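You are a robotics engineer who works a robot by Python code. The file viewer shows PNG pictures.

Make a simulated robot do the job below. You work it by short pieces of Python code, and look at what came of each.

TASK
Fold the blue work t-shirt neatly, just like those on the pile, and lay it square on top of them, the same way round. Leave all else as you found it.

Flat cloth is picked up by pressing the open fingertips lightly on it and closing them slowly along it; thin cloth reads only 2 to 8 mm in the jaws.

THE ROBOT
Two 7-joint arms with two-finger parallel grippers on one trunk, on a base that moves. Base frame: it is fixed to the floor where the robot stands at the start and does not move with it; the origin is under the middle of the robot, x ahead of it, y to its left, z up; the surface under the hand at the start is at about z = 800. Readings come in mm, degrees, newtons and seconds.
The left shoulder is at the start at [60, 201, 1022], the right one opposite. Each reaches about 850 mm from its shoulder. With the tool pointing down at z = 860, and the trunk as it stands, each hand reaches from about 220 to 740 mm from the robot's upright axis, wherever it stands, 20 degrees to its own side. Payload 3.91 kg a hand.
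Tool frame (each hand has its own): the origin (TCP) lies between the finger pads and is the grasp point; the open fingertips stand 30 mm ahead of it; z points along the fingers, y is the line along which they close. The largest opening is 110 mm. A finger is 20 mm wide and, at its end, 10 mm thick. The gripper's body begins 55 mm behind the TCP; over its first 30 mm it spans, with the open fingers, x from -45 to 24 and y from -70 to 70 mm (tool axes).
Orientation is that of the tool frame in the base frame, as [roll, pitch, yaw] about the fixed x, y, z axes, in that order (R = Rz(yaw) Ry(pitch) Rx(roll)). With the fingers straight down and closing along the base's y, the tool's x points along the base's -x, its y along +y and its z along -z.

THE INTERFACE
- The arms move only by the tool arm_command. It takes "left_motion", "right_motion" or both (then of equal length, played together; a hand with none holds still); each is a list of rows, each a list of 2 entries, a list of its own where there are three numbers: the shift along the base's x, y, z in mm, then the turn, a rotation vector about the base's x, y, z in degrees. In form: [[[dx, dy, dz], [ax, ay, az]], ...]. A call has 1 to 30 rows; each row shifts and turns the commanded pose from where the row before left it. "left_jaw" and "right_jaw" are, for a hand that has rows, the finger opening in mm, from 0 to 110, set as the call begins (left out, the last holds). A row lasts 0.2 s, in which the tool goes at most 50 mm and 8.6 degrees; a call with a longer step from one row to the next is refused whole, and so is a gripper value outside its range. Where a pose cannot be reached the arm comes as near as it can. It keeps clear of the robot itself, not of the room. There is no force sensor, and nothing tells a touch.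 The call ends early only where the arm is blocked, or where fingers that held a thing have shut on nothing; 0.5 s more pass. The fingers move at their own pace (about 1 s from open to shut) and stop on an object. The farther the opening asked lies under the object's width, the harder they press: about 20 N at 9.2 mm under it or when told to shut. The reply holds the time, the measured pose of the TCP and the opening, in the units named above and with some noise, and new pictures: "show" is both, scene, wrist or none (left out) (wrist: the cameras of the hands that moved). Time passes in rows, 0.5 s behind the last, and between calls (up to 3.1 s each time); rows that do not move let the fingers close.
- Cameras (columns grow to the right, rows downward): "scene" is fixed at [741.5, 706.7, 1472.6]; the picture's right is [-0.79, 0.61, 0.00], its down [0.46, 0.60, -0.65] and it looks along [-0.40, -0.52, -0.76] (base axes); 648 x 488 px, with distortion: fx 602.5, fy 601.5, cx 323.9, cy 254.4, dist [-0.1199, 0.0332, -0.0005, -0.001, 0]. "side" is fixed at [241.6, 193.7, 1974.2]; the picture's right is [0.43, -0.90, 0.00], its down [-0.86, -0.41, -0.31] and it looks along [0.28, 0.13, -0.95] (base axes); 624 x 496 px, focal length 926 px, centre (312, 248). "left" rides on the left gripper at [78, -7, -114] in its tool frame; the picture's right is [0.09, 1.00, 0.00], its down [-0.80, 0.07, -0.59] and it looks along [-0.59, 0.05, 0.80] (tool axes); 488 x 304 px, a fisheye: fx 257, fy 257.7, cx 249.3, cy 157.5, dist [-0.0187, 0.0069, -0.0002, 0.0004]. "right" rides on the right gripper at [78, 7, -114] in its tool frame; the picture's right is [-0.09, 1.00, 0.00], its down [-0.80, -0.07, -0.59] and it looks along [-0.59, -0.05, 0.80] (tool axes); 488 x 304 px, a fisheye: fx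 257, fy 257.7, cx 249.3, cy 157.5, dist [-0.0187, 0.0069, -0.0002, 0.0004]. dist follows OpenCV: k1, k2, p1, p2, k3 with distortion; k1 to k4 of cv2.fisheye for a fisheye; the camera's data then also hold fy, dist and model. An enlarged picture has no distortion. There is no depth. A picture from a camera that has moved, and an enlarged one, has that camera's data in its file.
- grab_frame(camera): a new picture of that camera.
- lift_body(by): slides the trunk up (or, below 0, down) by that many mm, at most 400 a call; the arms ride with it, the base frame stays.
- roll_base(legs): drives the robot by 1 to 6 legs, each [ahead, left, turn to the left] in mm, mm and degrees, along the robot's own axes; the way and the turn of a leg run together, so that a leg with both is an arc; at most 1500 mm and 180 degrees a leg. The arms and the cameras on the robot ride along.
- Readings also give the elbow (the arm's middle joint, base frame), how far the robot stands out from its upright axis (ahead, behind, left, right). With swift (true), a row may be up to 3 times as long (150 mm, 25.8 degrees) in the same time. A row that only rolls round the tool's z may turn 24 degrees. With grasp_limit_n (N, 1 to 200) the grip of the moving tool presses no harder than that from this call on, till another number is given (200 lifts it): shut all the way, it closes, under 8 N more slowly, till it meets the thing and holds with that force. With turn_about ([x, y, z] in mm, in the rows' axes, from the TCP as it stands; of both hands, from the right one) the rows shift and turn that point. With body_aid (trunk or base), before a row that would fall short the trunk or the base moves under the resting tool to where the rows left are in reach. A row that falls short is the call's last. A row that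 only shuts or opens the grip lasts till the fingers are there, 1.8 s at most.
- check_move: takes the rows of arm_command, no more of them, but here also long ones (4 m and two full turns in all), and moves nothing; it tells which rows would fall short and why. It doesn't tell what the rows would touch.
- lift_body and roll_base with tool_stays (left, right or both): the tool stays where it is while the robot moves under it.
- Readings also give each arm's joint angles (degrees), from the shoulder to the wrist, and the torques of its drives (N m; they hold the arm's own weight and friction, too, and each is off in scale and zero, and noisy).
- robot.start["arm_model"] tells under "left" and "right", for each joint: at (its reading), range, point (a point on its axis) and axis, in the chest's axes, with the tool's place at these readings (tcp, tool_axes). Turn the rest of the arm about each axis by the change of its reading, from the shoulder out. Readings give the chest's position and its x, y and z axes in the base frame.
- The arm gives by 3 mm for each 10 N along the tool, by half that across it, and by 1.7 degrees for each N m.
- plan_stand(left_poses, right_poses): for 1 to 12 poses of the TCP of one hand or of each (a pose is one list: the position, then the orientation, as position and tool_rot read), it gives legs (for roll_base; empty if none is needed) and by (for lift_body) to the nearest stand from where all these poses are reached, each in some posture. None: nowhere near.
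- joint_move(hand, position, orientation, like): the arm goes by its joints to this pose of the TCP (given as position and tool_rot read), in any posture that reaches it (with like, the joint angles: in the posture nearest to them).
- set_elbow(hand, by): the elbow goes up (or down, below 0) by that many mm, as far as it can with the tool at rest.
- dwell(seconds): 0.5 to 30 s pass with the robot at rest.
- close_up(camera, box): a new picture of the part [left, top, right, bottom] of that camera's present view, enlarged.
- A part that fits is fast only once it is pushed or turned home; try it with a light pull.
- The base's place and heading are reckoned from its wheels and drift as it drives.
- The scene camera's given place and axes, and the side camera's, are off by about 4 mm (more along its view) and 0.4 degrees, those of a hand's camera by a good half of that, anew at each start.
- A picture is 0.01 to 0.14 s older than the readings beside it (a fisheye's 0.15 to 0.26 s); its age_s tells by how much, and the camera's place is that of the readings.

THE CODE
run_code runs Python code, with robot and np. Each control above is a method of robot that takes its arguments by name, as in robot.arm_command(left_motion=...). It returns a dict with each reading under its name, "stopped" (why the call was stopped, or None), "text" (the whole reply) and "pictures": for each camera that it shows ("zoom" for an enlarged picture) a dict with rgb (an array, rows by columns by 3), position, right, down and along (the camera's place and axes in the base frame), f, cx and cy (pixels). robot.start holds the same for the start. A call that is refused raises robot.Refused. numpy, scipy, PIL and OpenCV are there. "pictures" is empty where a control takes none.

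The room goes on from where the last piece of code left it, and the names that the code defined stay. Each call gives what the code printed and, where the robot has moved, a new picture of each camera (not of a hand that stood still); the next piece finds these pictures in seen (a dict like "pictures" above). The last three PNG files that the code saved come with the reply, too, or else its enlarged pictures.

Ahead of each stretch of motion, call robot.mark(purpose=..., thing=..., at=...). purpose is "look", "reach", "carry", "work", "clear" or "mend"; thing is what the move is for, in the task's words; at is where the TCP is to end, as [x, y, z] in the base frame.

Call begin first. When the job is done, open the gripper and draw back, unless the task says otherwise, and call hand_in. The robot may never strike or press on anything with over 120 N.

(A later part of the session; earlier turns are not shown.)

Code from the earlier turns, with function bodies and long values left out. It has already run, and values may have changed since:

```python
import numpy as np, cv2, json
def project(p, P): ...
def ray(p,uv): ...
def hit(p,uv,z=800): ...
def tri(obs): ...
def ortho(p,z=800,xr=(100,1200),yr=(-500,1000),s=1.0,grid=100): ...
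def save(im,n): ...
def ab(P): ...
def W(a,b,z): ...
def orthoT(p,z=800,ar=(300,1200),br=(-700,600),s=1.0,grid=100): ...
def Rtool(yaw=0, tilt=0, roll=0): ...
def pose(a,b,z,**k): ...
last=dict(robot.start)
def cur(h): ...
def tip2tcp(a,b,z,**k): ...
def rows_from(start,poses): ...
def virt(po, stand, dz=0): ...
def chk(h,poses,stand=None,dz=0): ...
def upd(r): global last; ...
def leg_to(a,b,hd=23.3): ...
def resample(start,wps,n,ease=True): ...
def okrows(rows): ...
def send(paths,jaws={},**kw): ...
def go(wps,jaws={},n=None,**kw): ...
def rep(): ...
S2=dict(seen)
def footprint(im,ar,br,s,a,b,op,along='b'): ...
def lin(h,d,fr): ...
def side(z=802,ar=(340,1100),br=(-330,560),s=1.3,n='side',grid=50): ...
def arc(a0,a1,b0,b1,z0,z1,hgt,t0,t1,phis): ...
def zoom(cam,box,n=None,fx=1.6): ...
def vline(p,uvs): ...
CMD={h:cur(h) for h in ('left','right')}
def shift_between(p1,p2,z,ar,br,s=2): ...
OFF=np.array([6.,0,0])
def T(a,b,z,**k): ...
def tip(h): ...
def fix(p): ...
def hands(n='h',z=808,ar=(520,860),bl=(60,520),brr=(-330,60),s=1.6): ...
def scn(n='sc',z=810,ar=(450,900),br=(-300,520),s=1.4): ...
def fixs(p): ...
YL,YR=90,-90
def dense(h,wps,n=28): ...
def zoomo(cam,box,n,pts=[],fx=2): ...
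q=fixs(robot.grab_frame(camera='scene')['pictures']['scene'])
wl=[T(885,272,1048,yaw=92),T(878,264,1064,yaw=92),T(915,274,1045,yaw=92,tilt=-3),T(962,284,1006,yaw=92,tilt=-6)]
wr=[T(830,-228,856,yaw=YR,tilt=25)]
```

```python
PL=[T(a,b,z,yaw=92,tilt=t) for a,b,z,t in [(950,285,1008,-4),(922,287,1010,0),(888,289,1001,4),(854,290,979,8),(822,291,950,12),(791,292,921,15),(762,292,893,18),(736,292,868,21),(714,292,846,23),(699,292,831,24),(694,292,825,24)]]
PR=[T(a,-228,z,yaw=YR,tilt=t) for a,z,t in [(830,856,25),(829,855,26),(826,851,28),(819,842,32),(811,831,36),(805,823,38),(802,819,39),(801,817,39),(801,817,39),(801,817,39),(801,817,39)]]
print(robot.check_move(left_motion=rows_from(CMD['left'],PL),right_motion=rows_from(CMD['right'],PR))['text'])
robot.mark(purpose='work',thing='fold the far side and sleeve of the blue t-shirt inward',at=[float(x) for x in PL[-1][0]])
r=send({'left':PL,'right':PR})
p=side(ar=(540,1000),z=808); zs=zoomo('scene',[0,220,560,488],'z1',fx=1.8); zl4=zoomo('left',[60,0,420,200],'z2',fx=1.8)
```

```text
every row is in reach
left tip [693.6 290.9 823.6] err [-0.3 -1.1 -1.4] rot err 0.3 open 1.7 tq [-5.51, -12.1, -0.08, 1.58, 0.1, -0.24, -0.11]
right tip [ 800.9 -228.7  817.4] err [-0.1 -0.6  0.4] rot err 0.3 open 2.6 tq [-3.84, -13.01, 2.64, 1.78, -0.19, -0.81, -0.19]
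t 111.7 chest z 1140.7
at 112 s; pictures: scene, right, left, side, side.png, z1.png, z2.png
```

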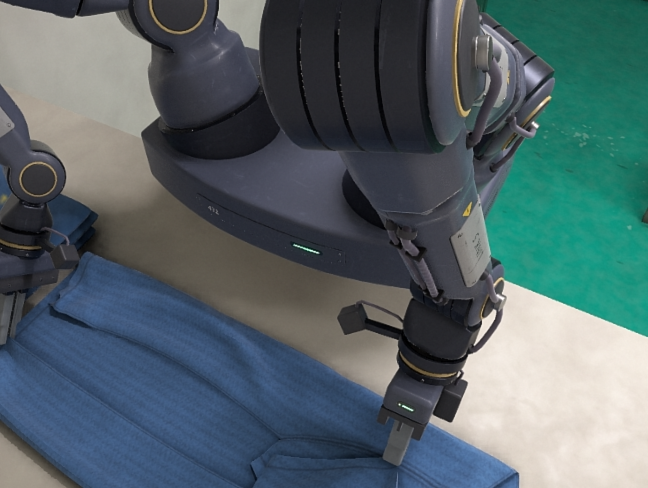

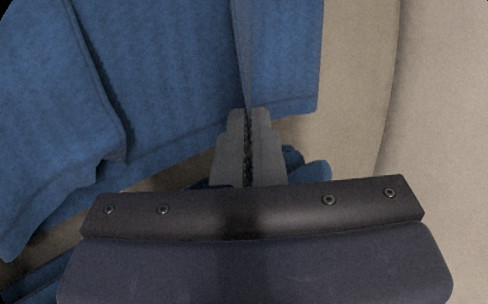

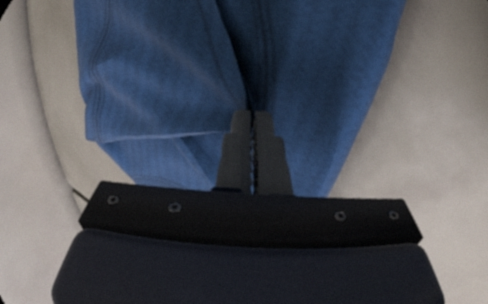

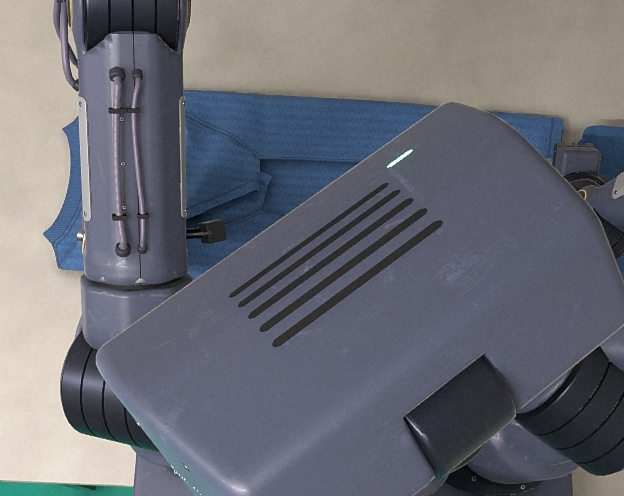

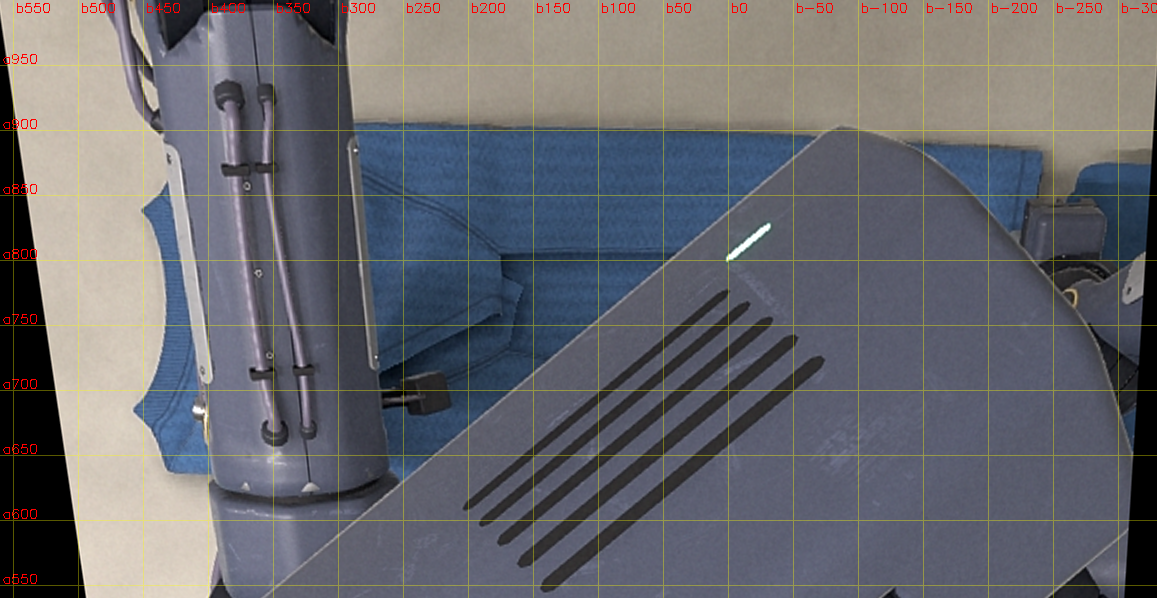

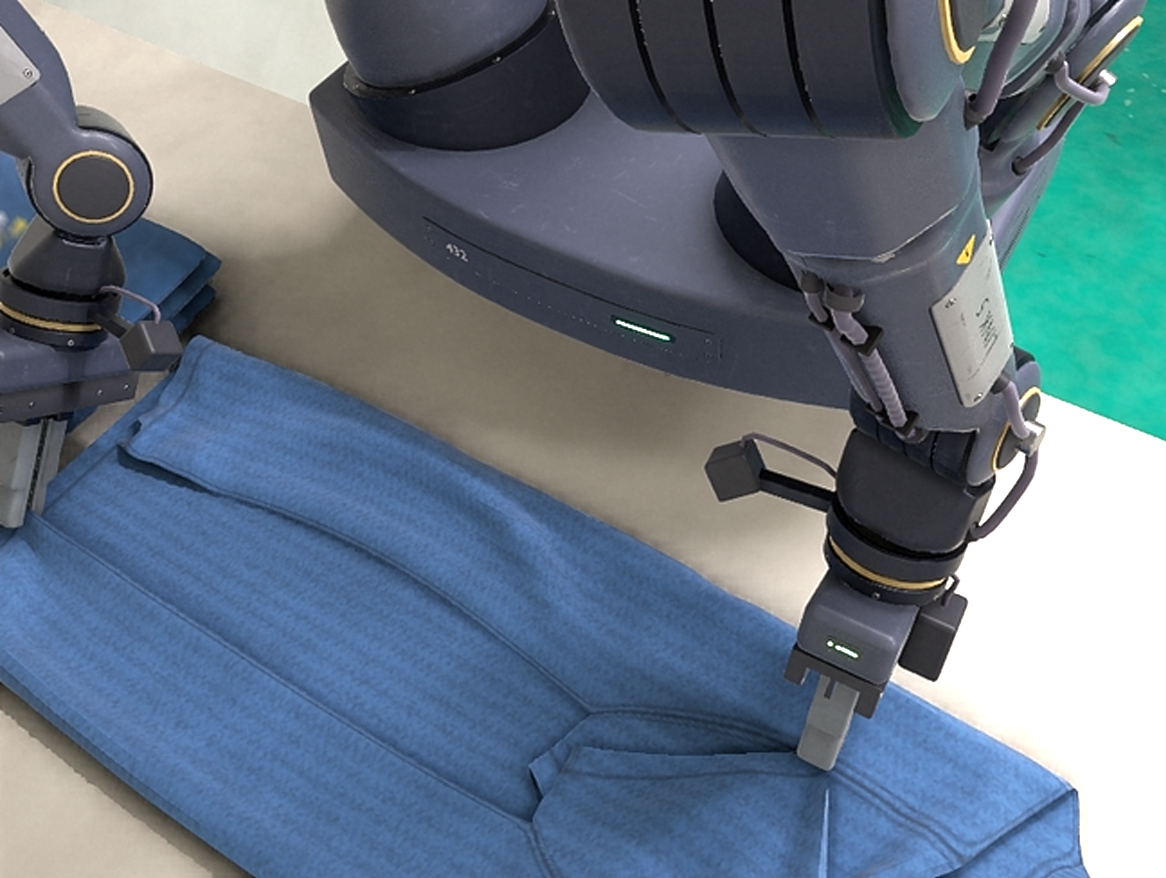

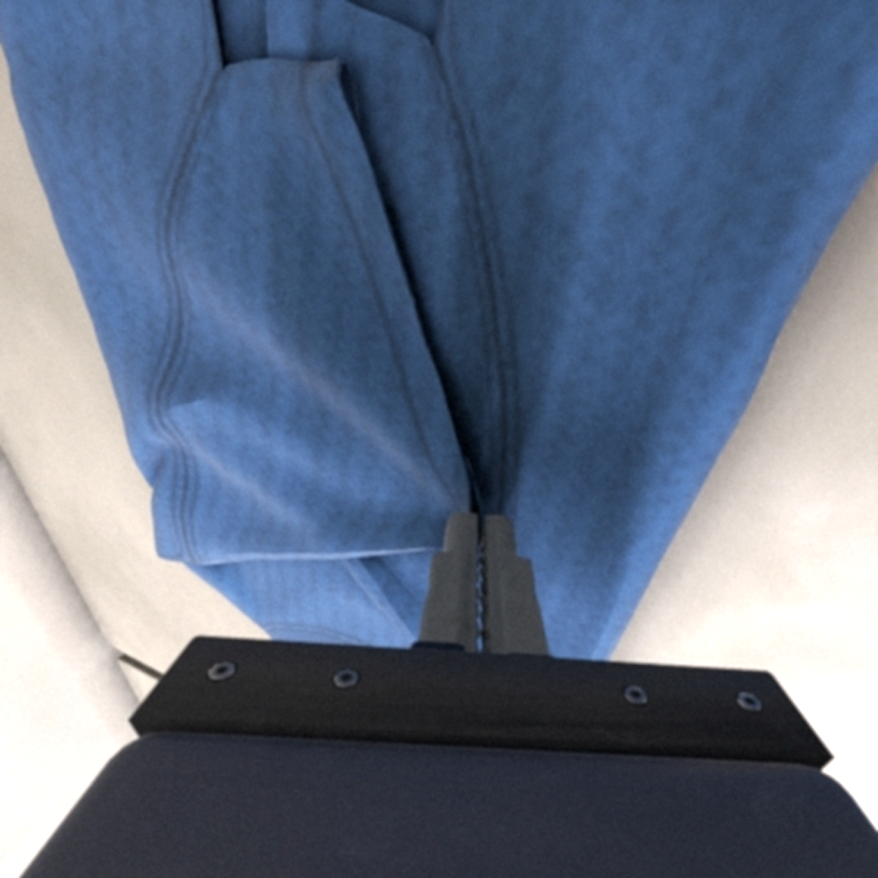

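```python
for z in (808,820,830): print(z,ab(hit(zl4,np.array([[160,560],[152,487],[187,568],[272,638]])/1.8,z)))
r=go({'left':[T(688,292,820,yaw=92,tilt=24)]},n=1)
robot.mark(purpose='clear',thing='far side of the blue t-shirt',at=[float(x) for x in T(700,300,900,yaw=90)[0]])
PL=[T(a,b,z,yaw=92,tilt=t) for a,b,z,t in [(688,292,820,24),(688,292,821,24),(686,292,826,23),(681,293,842,18),(684,296,865,11),(694,300,890,4),(705,304,910,0)]]
PR=[T(a,b,z,yaw=YR,tilt=t) for a,b,z,t in [(801,-228,817,39),(801,-228,818,39),(797,-228,822,37),(785,-226,838,30),(779,-222,862,22),(782,-214,888,14),(790,-205,910,6)]]
r=send({'left':PL,'right':PR},jaws={'left':18,'right':18})
p=side(ar=(540,1000),z=808); l,rr=hands(ar=(560,980),bl=(180,520),brr=(-330,-60),s=1.8); zl4=zoomo('left',[60,0,420,200],'z2',fx=1.8)
```

```text
808 [[933.7 400.6 808. ]
 [913.7 340.  808. ]
 [906.  397.  808. ]
 [837.7 429.4 808. ]]
820 [[910.9 385.9 820. ]
 [892.5 330.  820. ]
 [885.3 382.5 820. ]
 [822.5 412.4 820. ]]
830 [[891.8 373.6 830. ]
 [874.7 321.7 830. ]
 [868.1 370.4 830. ]
 [809.8 398.2 830. ]]
left tip [687.8 290.7 819.3] err [-0.2 -1.3 -0.7] rot err 0.3 open 1.7 tq [-4.67, -11.29, 0.58, 1.78, 0.15, -0.24, -0.01]
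right tip [ 800.9 -228.7  817.4] err [-0.1 -0.6  0.4] rot err 0.2 open 2.6 tq [-4.43, -13.61, 2.09, 1.97, -0.21, -0.56, -0.29]
t 112.7 chest z 1140.7
left tip [705.7 302.3 908.9] err [ 0.6 -1.7 -1.1] rot err 0.2 open 17.7 tq [-5.19, -8.94, 2.24, -1.71, 0.17, 0.13, -0.04]
right tip [ 790.2 -205.1  910.2] err [0.3 0.  0.2] rot err 0.3 open 17.7 tq [-4.48, -10.01, -0.64, -2.15, -0.07, -0.2, -0.23]
t 116.0 chest z 1139.6
at 116 s; pictures: scene, right, left, side, side.png, h.png, z2.png
```

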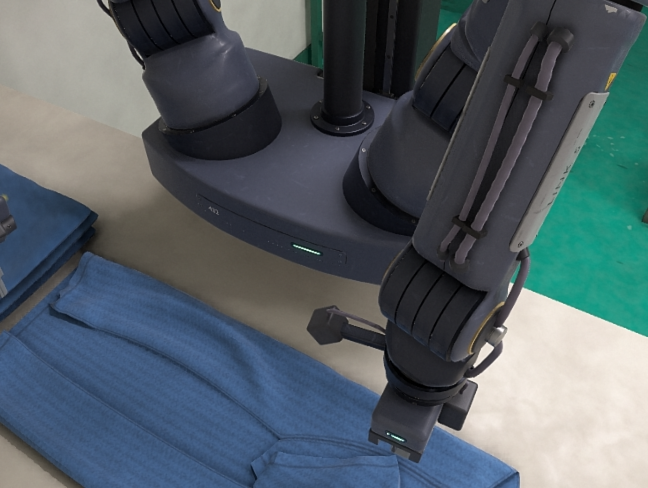

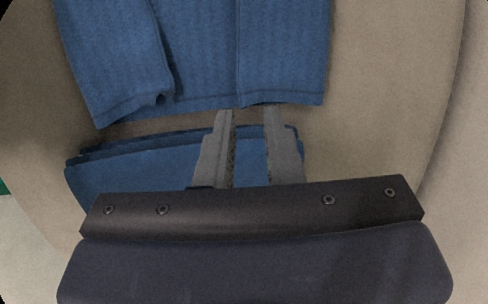

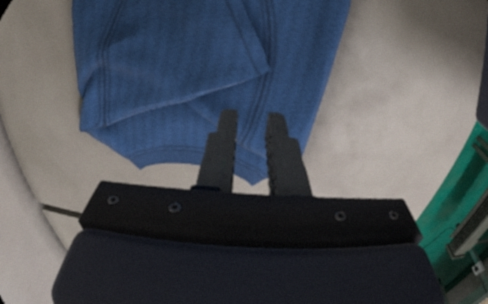

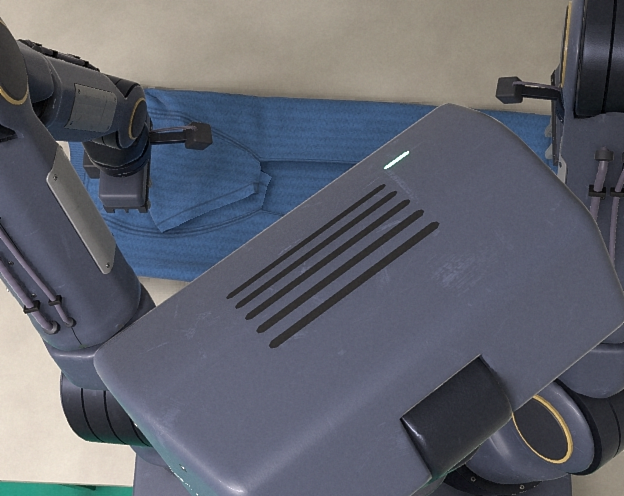

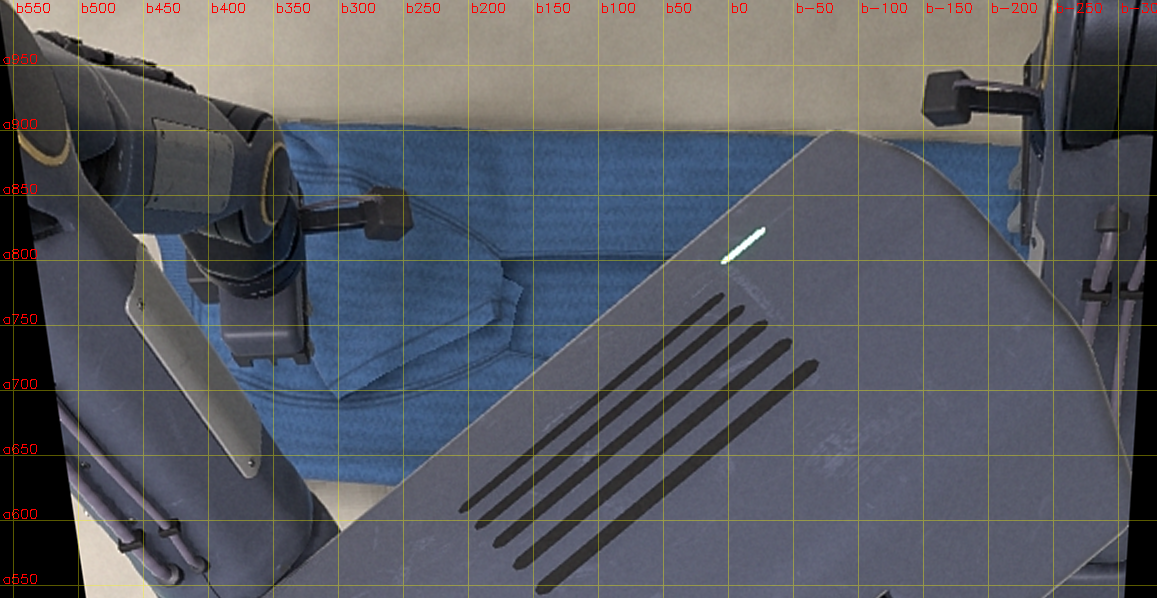

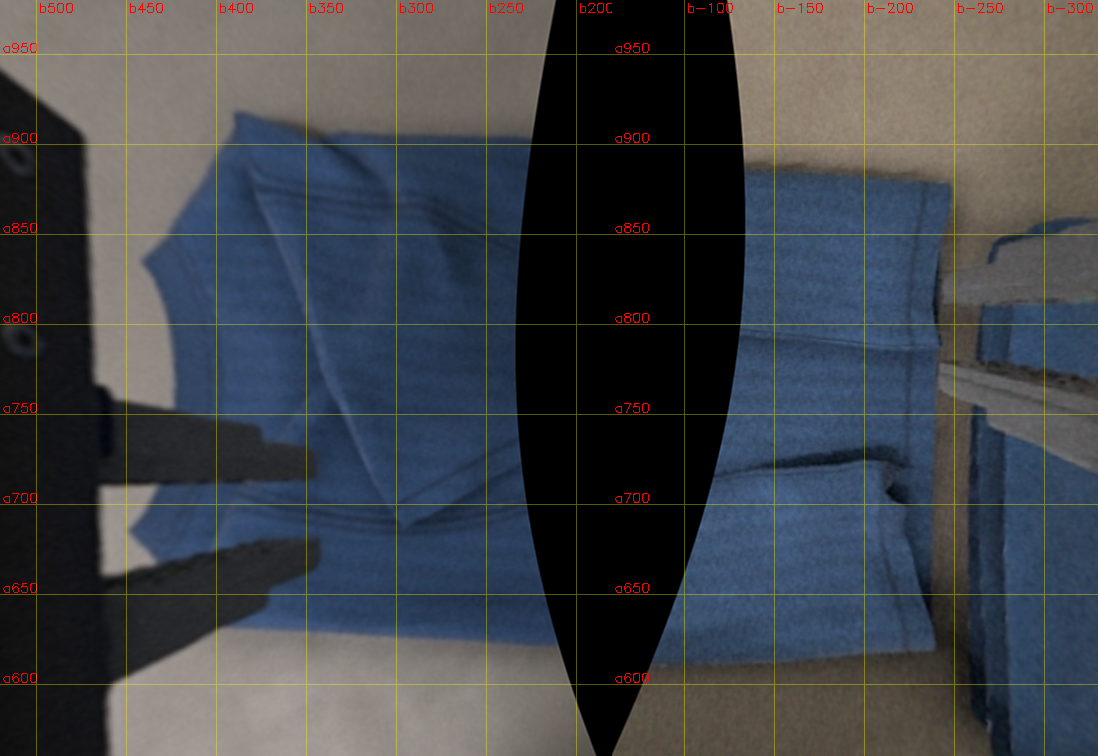

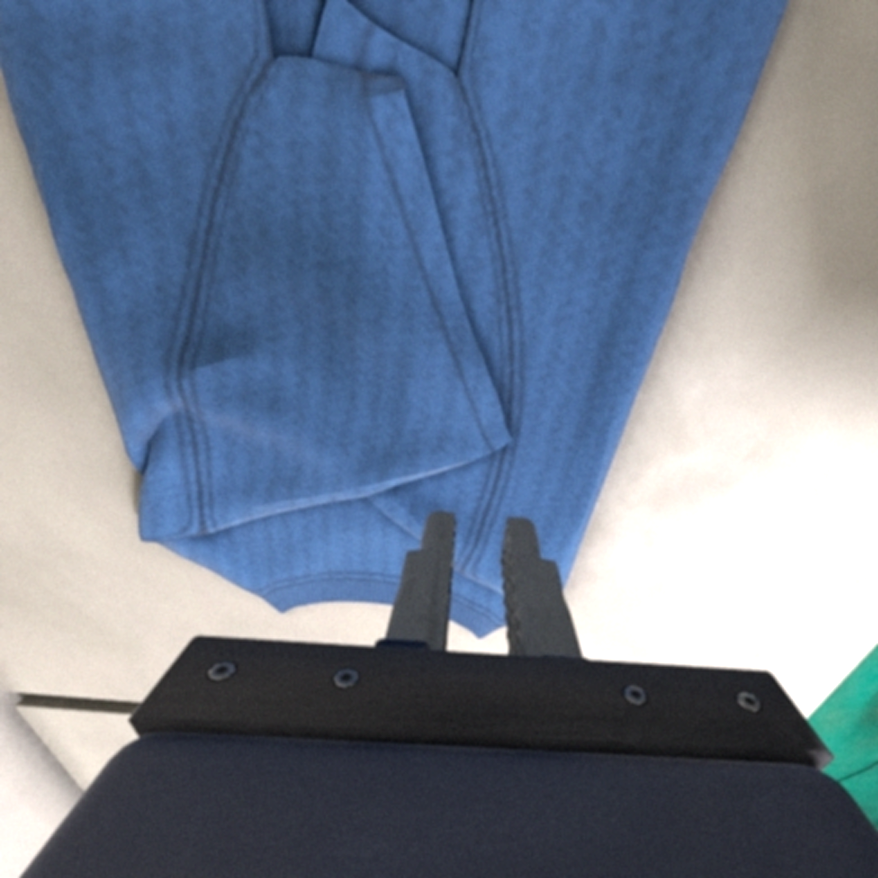

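```python
print('leg frame',ab(hit(S2['left'],[[320,27],[333,62],[352,78],[5,40]],30)))
def chk2(L,Rr,stand=None,dz=0):
    if stand is not None: L=[virt(p,stand,dz) for p in L]; Rr=[virt(p,stand,dz) for p in Rr]
    return robot.check_move(left_motion=rows_from(cur('left'),L),right_motion=rows_from(cur('right'),Rr))['text']
def seq(a,endb=200,roll=-35,yaw=0):
    return [T(a,-150,900,yaw=yaw),T(a,-214,803,yaw=yaw),T(a,-230,950,yaw=yaw),T(a,-230,1110,yaw=yaw),T(a,-100,1110,roll=-10,yaw=yaw),T(a,50,970,roll=-25,yaw=yaw),T(a,endb,825,roll=roll,yaw=yaw)]
import re
for st in [(300,60,0),(300,120,0),(330,100,0),(300,40,20),(320,0,30),(330,60,20),(330,-40,40)]:
    t=chk2([T(640,100,950,yaw=40)]+seq(640),[T(840,-200,950,yaw=-40)]+seq(866),st)
    print(st,re.sub(r'; (no clear|it does|with body_aid|the last pose)[^)]*','',t)[:330])
```

```text
leg frame [[ 404.4  543.8   30. ]
 [ 531.   620.8   30. ]
 [ 582.2  716.6   30. ]
 [ 404.4 -921.6   30. ]]
(300, 60, 0) left hand would fall short: row 5, 6, 7 (row 5: the arm would meet the other arm; short by 36.0 mm and 0.0 degrees; another posture of the arm reaches the last pose)
right hand would fall short: row 7, 8 (row 7: the arm would meet the other arm; short by 179.0 mm and 13.0 degrees)
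(300, 120, 0) left hand would fall short: row 5, 6, 7 (row 5: the arm would meet the other arm; short by 36.0 mm and 0.0 degrees; another posture of the arm reaches the last pose)
right hand would fall short: row 7, 8 (row 7: the arm would meet the other arm; short by 191.0 mm and 13.0 degrees)
(330, 100, 0) left hand would fall short: row 5, 6 (row 5: the arm would meet the other arm; short by 26.0 mm and 0.0 degrees; another posture of the arm reaches the last pose)
right hand would fall short: row 7 (row 7: the arm would meet the other arm; short by 199.0 mm and 14.0 degrees; another posture of the arm reaches the last pose)
(300, 40, 20) left hand would fall short: row 5, 6, 7 (row 5: the arm would meet the other arm; short by 5.0 mm and 0.0 degrees; another posture of the arm reaches the last pose)
right hand would fall short: row 7 (row 7: the arm would meet the other arm; short by 174.0 mm and 12.0 degrees; another posture of the arm reaches the last pose)
(320, 0, 30) left hand would fall short: row 2, 3, 4, 6 (row 2: the arm would meet the other arm; short by 54.0 mm and 9.0 degrees; another posture of the arm reaches the last pose)
right hand would fall short: row 6 (row 6: the arm would meet the other arm; short by 73.0 mm and 5.0 degrees; another posture of the arm reaches the last pose)
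(330, 60, 20) left hand would fall short: row 5, 6, 7 (row 5: the arm would meet the other arm; short by 24.0 mm and 0.0 degrees; another posture of the arm reaches the last pose)
right hand would fall short: row 7 (row 7: the arm would meet the other arm; short by 187.0 mm and 13.0 degrees; another posture of the arm reaches the last pose)
(330, -40, 40) left hand would fall short: row 2, 3, 4, 5, 6 (row 2: the arm would meet the other arm; short by 110.0 mm and 17.0 degrees; another posture of the arm reaches the last pose)
at 116 s; pictures: scene, side
```

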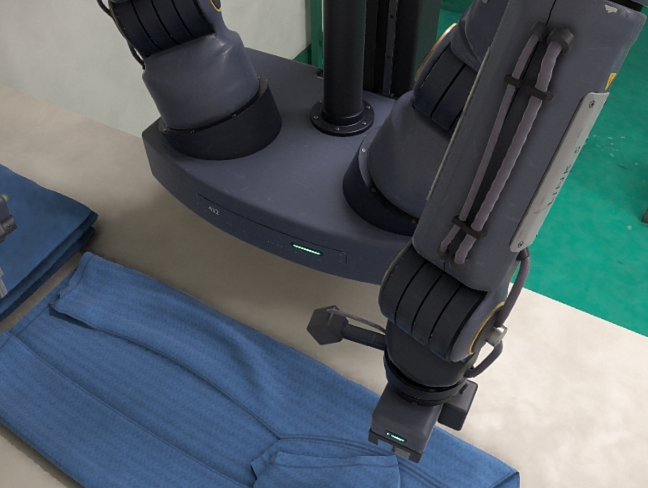

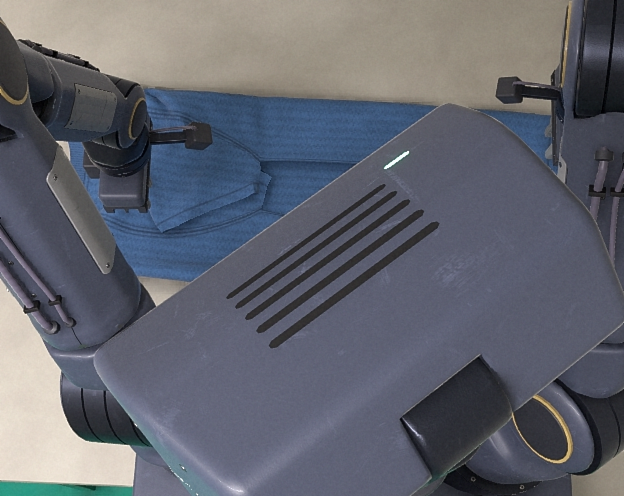

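```python
def shorts(t):
    s=set()
    for m in re.finditer(r'would fall short: row ([\d, ]+)',t): s|={int(x) for x in m.group(1).replace(' ','').split(',') if x}
    return s
def scan(hd,sa,z,roll,an=640,af=866,tn=0,tf=0,yn=0,yf=0):
    sg=1 if hd>0 else -1
    b0=sg*400
    out={}
    for dirn in (1,-1):
        bs=[b0+dirn*50*i for i in range(0,11)]
        N=[T(an,b,z,roll=roll,tilt=tn,yaw=yn) for b in bs]; F=[T(af,b,z,roll=roll,tilt=tf,yaw=yf) for b in bs]
        L,Rr=(N,F) if hd>0 else (F,N)
        s=shorts(chk2(L,Rr,(sa,0,hd)))
        for i,b in enumerate(bs): out[b]=out.get(b,False) or ((i+1) not in s)
    ok=sorted(b for b in out if out[b]); return (ok[0],ok[-1],len(ok)) if ok else None
import time; t0=time.time()
for hd in (-60,-45,-30,30,45,60):
    print(hd,[(z,ro,scan(hd,340,z,ro)) for z,ro in ((805,0),(1110,0),(825,-35))],round(time.time()-t0))
```

```text
-60 [(805, 0, (-500, -150, 8)), (1110, 0, (-450, -50, 9)), (825, -35, (-600, 100, 13))] 8
-45 [(805, 0, (-450, -100, 8)), (1110, 0, (-400, 50, 10)), (825, -35, (-550, 100, 11))] 18
-30 [(805, 0, (-350, -100, 6)), (1110, 0, (-350, 100, 10)), (825, -35, (-500, -150, 8))] 24
30 [(805, 0, (100, 350, 6)), (1110, 0, (-50, 350, 9)), (825, -35, (0, 200, 5))] 33
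45 [(805, 0, (100, 450, 8)), (1110, 0, (-50, 400, 10)), (825, -35, (0, 300, 7))] 40
60 [(805, 0, (150, 500, 8)), (1110, 0, (50, 450, 9)), (825, -35, (100, 350, 6))] 48
at 116 s; pictures: scene, side
```

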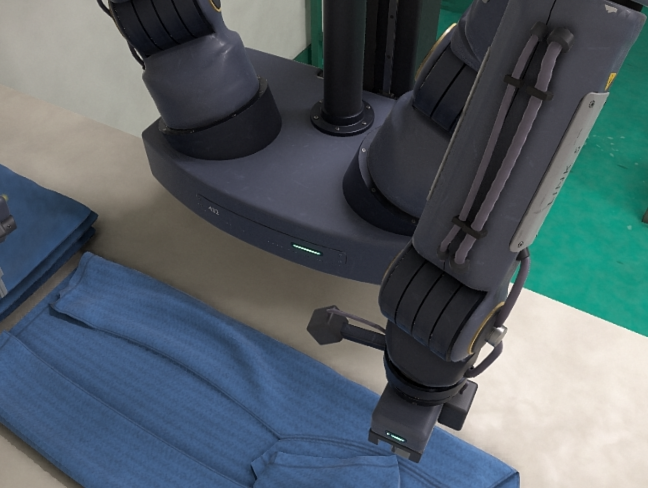

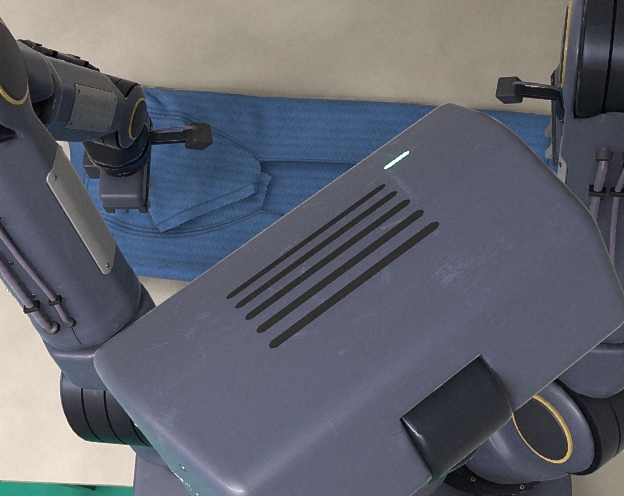

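```python
def brief(t): return re.sub(r'; (no clear|it does|with body_aid|the last pose|another)[^)]*','',t).replace('\n',' | ')[:300]
def s1(a): return [T(a,-170,900),T(a,-214,850),T(a,-214,803),T(a,-220,900),T(a,-220,1000),T(a,-200,1110),T(a,-120,1120)]
def s2(a): return [T(a,100,1110),T(a,-120,1120),T(a,-40,1080,roll=-8),T(a,50,1000,roll=-16),T(a,150,905,roll=-26),T(a,245,825,roll=-35),T(a,230,830),T(a,200,900)]
for st in [(330,-330,45),(330,-380,45),(310,-350,45),(330,-380,55)]: print('s1',st,brief(chk2(s1(640),s1(866),st)))
for st in [(330,-60,45),(310,-60,45),(330,-100,55),(330,-60,35)]: print('s2',st,brief(chk2(s2(640),s2(866),st)))
def s3(a,a2): return [T(a,-150,900,roll=20),T(a,-95,815,roll=40),T(a,-150,1000,roll=15),T(a2,-300,1200),T(a2,-480,1230,roll=-20),T(a2,-590,1200,roll=-30),T(a2,-480,1100,roll=-35),T(a2,-360,970,roll=-42),T(a2,-262,872,roll=-48)]
for st in [(330,-50,-45),(330,-100,-45),(300,-80,-45),(330,-50,-55),(300,-120,-35)]: print('s3',st,brief(chk2(s3(866,830),s3(640,604),st)))
```

```text
s1 (330, -330, 45) every row is in reach
s1 (330, -380, 45) every row is in reach
s1 (310, -350, 45) every row is in reach
s1 (330, -380, 55) every row is in reach
s2 (330, -60, 45) left hand would fall short: row 2 (row 2: the arm would meet the other arm; short by 4.0 mm and 0.0 degrees)
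s2 (310, -60, 45) left hand would fall short: row 2 (row 2: the arm would meet the other arm; short by 17.0 mm and 0.0 degrees) | right hand would fall short: row 6 (row 6: joint 4 at its end (1 is at the shoulder); short by 12.0 mm and 1.0 degrees)
s2 (330, -100, 55) every row is in reach
s2 (330, -60, 35) right hand would fall short: row 6, 7 (row 6: joint 4 at its end (1 is at the shoulder); short by 38.0 mm and 3.0 degrees)
s3 (330, -50, -45) left hand would fall short: row 6 (row 6: joint 4 at its end (1 is at the shoulder); short by 25.0 mm and 2.0 degrees) | right hand would fall short: row 9 (row 9: the arm would meet the robot's body; short by 18.0 mm and 1.0 degrees)
s3 (330, -100, -45) right hand would fall short: row 9 (row 9: the arm would meet the robot's body; short by 37.0 mm and 2.0 degrees)
s3 (300, -80, -45) right hand would fall short: row 9 (row 9: the arm would meet the robot's body; short by 18.0 mm and 1.0 degrees)
s3 (330, -50, -55) right hand would fall short: row 9 (row 9: the arm would meet the robot's body; short by 25.0 mm and 1.0 degrees)
s3 (300, -120, -35) left hand would fall short: row 6 (row 6: joint 4 at its end (1 is at the shoulder); short by 13.0 mm and 1.0 degrees) | right hand would fall short: row 9 (row 9: the arm would meet the robot's body; short by 24.0 mm and 1.0 degrees)
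at 116 s; pictures: scene, side
```

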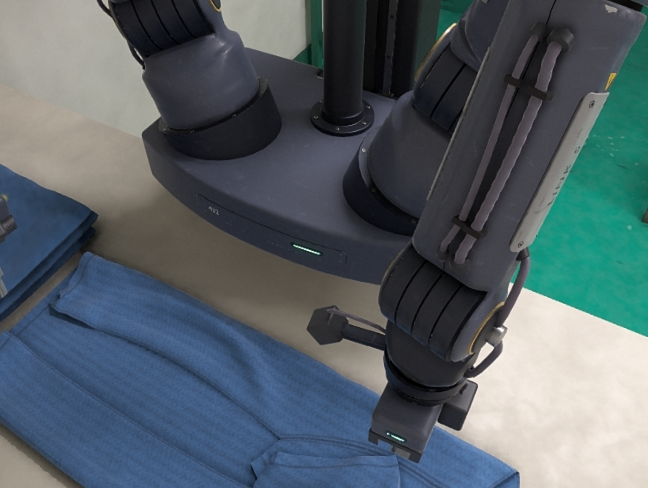

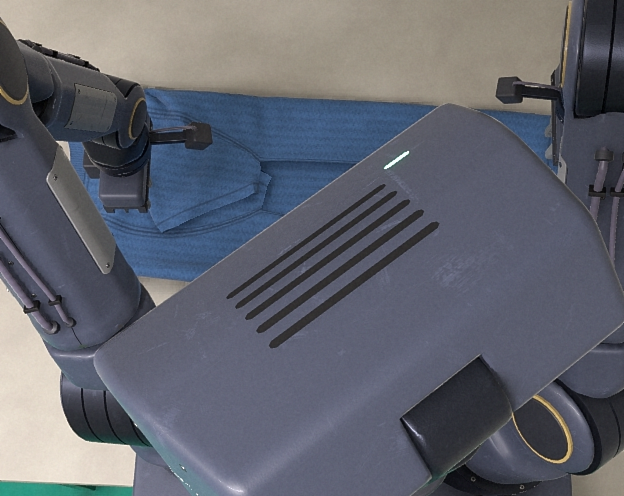

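```python
robot.mark(purpose='reach',thing='hem corners of the blue t-shirt',at=[float(x) for x in T(640,-214,803)[0]])
r=upd(robot.roll_base(legs=[leg_to(322-OFF[0],-375,23.3+55)])); print(r['stopped'],ab(np.r_[r['robot x, y, heading'][:2],0]),r['robot x, y, heading'][2]-23.3,r['stands out'])
CMD={h:cur(h) for h in ('left','right')}; rep()
P0=side(ar=(540,1000),z=808); l,rr=hands(ar=(560,980),bl=(-300,100),brr=(-400,0),s=1.6)
```

```text
None [ 321.4 -366.3    0. ] 54.10000000000001 [460.0, 290.0, 360.0, 300.0]
left tip [308.   55.1 908.5] err [0. 0. 0.] rot err 0.0 open 17.7 tq [-5.33, -10.15, 2.08, -1.35, 0.03, 0.06, -0.11]
right tip [ 768.9 -175.7  910.1] err [0. 0. 0.] rot err 0.0 open 17.7 tq [-4.92, -10.48, -1.21, -1.86, -0.12, -0.31, -0.22]
t 119.0 chest z 1139.6
at 119 s; pictures: scene, right, left, side, side.png, h.png
```

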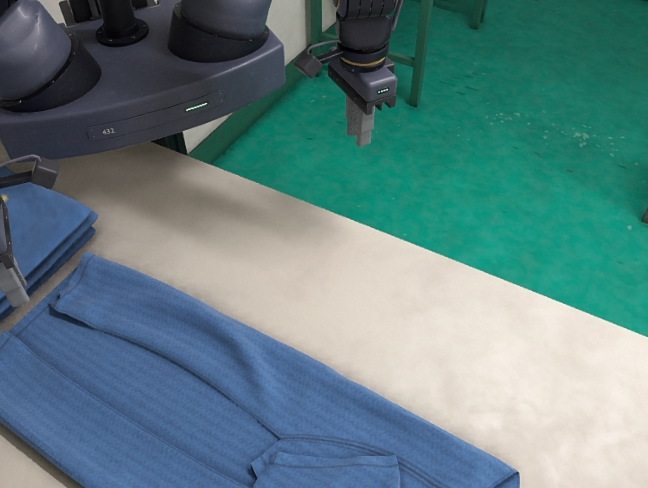

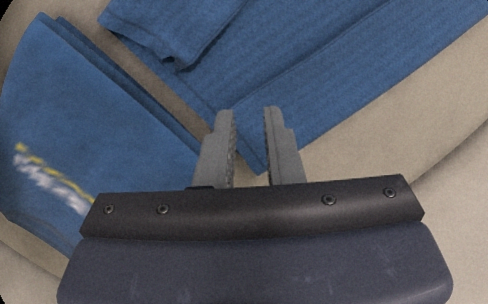

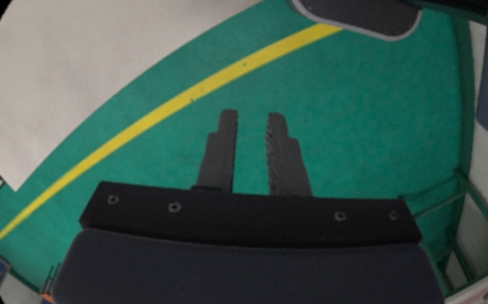

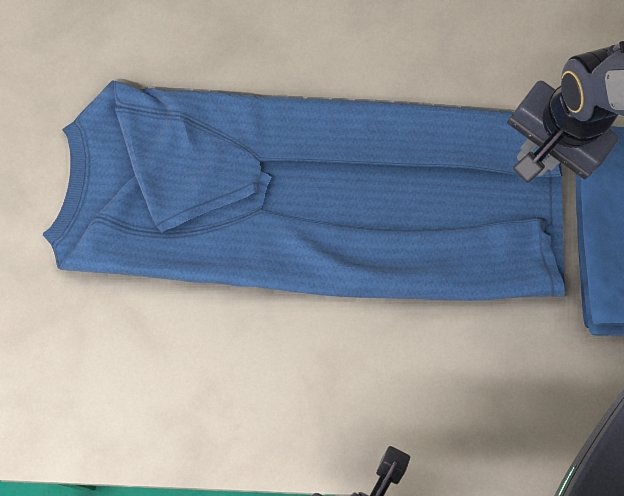

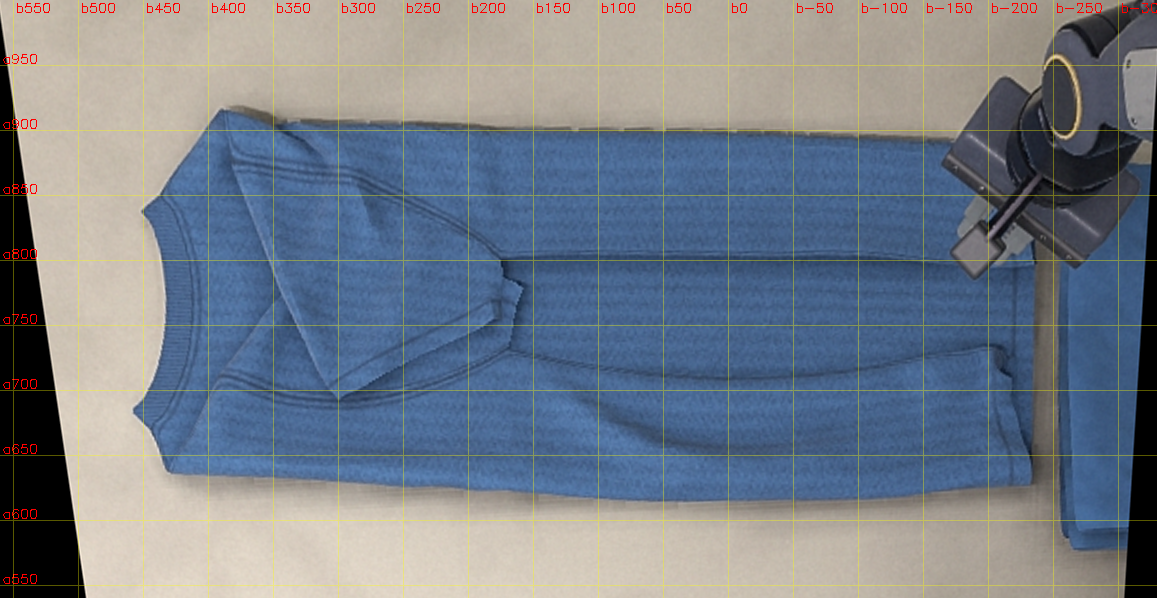

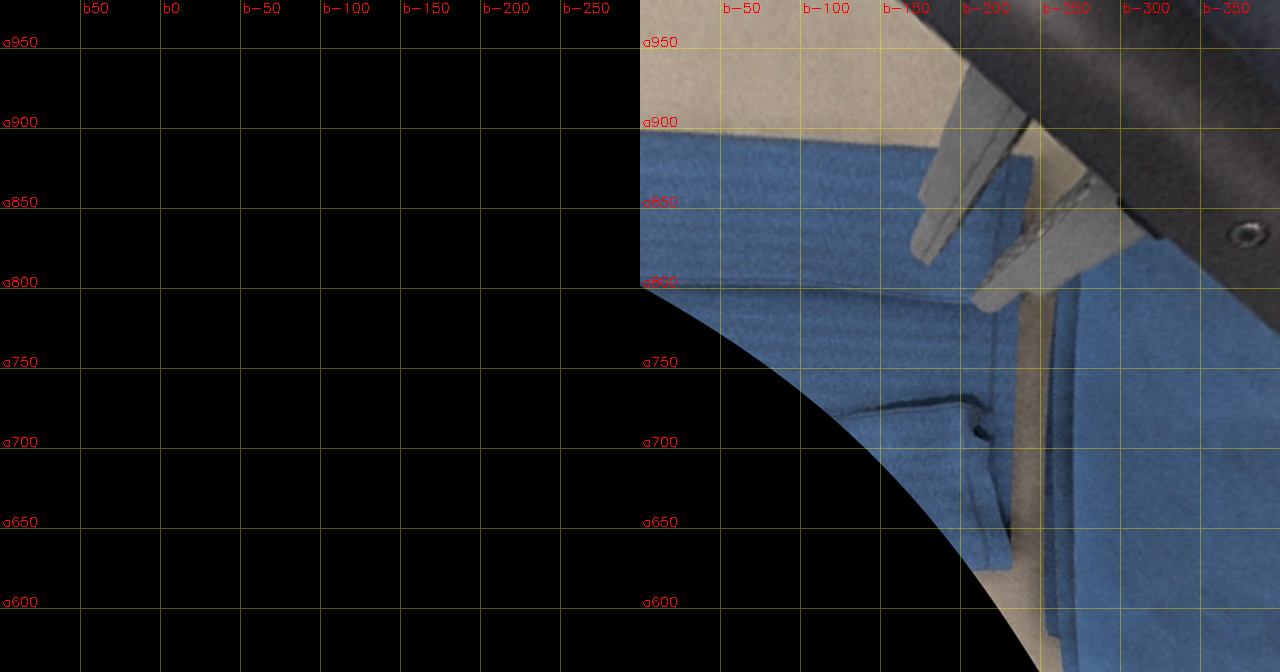

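```python
wl=[T(480,-20,935,yaw=85),T(615,-160,895,yaw=22),T(643,-209,830,yaw=0)]
wr=[T(830,-190,905,yaw=-15),T(862,-208,875,yaw=-3),T(867,-218,830,yaw=-2)]
pl=resample(CMD['left'],wl,20); pr=resample(CMD['right'],wr,20)
print(okrows(rows_from(CMD['left'],pl)),brief(chk2(pl,pr)),last['left_joint angles'])
```

```text
False every row is in reach [-4.7, 25.9, -18.6, 129.8, -29.5, 23.8, 106.7]
at 119 s; pictures: scene, side
```

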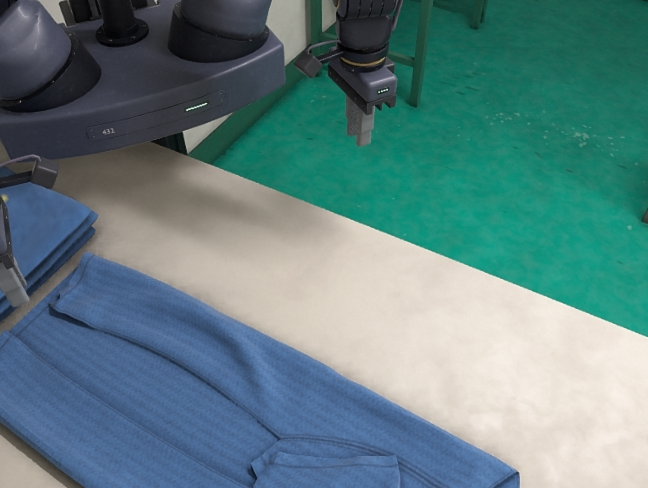

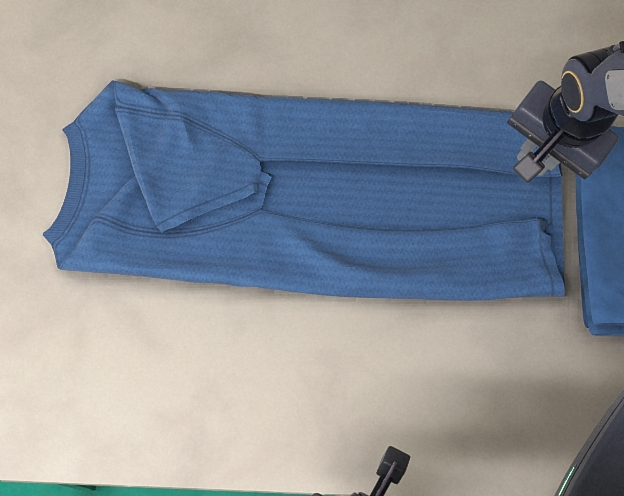

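```python
rep()
```

```text
left tip [308.   55.1 908.5] err [0. 0. 0.] rot err 0.0 open 17.7 tq [-5.33, -10.15, 2.08, -1.35, 0.03, 0.06, -0.11]
right tip [ 768.9 -175.7  910.1] err [0. 0. 0.] rot err 0.0 open 17.7 tq [-4.92, -10.48, -1.21, -1.86, -0.12, -0.31, -0.22]
t 119.0 chest z 1139.6
at 119 s; pictures: none, as the robot has not moved
```

```python
p=side(z=806,ar=(450,1050),br=(-340,560),s=1.3)
ps=robot.grab_frame(camera='scene')['pictures']['scene']
save(cv2.resize(ps['rgb'],None,fx=1.6,fy=1.6),'scene')
l=fix(robot.grab_frame(camera='left')['pictures']['left']); rr=fix(robot.grab_frame(camera='right')['pictures']['right'])
save(cv2.resize(np.hstack([l['rgb'],rr['rgb']]),None,fx=1.5,fy=1.5),'hands')
print(last['robot x, y, heading'])
```

```text
[440.1, -209.3, 77.4]
at 119 s; pictures: side.png, scene.png, hands.png
```

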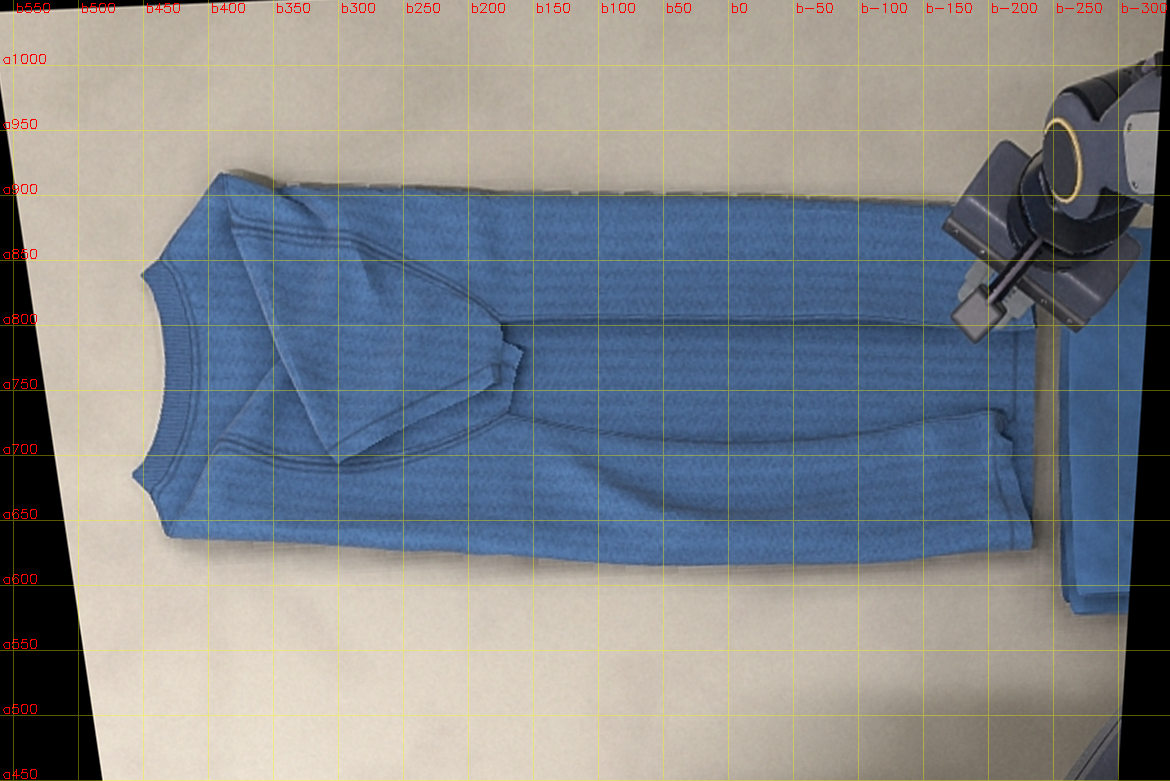

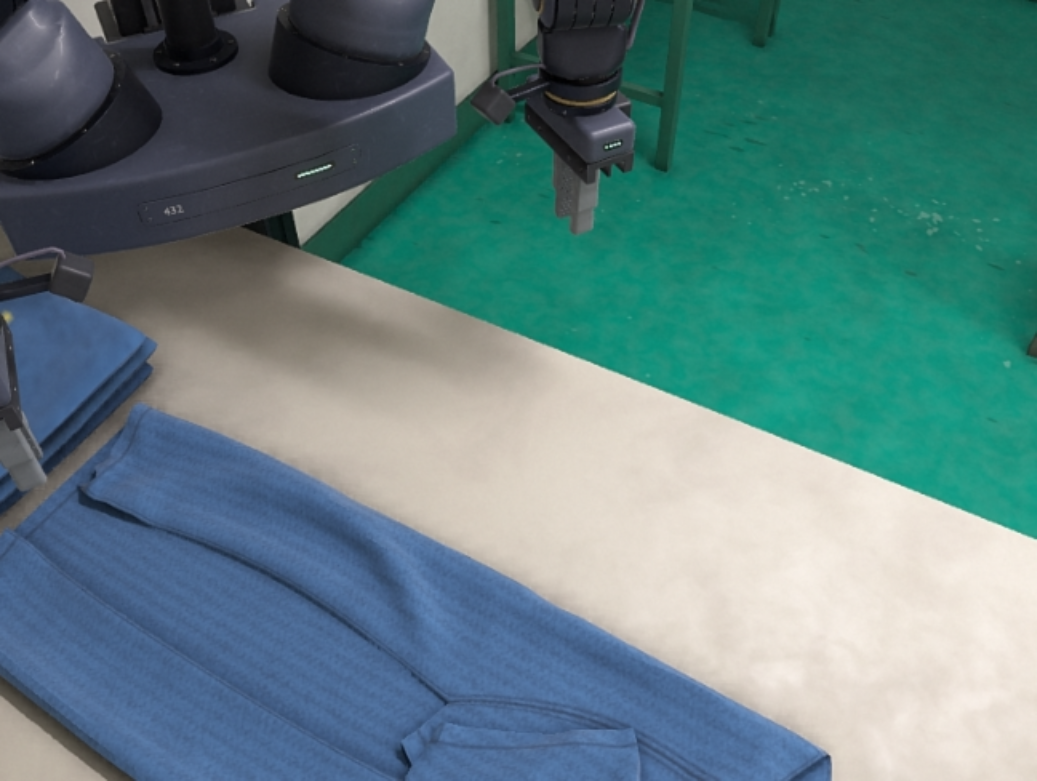

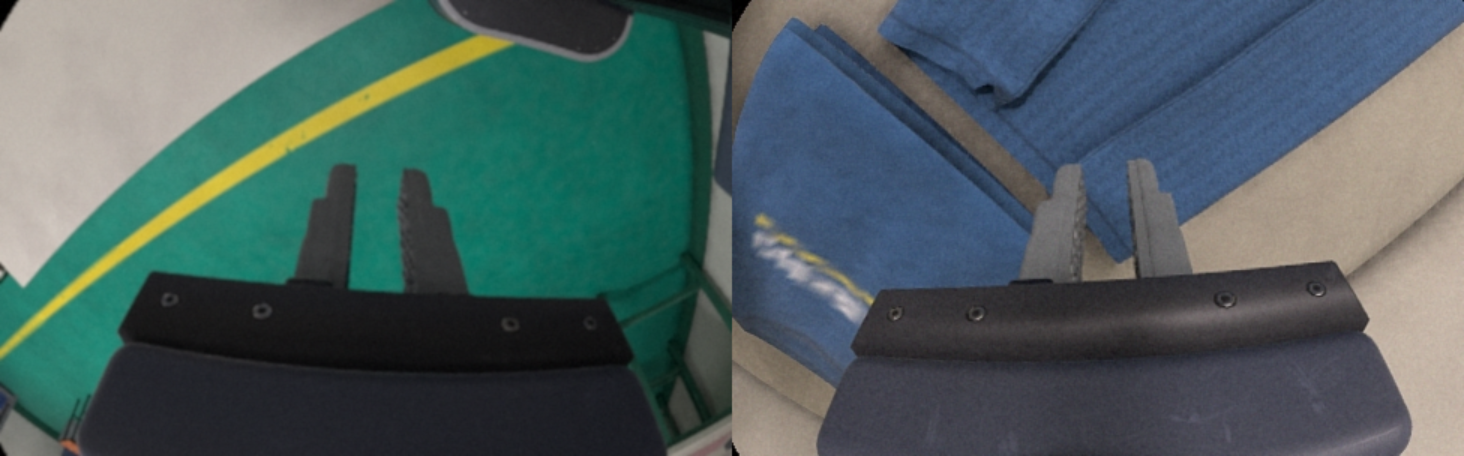

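```python
robot.mark(purpose="reach",thing="hem corners of the blue t-shirt",at=[float(x) for x in T(643,-209,801.5)[0]])
wl=[T(480,-20,935,yaw=85),T(615,-160,895,yaw=22),T(643,-209,830,yaw=0)]
wr=[T(830,-190,905,yaw=-15),T(862,-208,875,yaw=-3),T(867,-218,830,yaw=-2)]
r=go({'left':wl,'right':wr},jaws={'left':30,'right':30})
l=fix(robot.grab_frame(camera='left')['pictures']['left']); rr=fix(robot.grab_frame(camera='right')['pictures']['right'])
save(np.hstack([orthoT(l,806,(580,720),(-300,-140),4,20),orthoT(rr,806,(790,930),(-300,-140),4,20)]),'h')
```

```text
left tip [ 642.6 -209.5  830.1] err [-0.5 -0.6  0.1] rot err 0.2 open 29.6 tq [-5.94, -18.87, 5.11, -1.85, 0.12, 0.1, -0.15]
right tip [ 867.5 -219.   829.7] err [ 0.7 -1.  -0.3] rot err 0.4 open 29.6 tq [-5.28, -13.91, -0.53, -1.67, -0.04, -0.14, -0.19]
t 124.2 chest z 1140.4
at 124 s; pictures: scene, right, left, side, h.png
```

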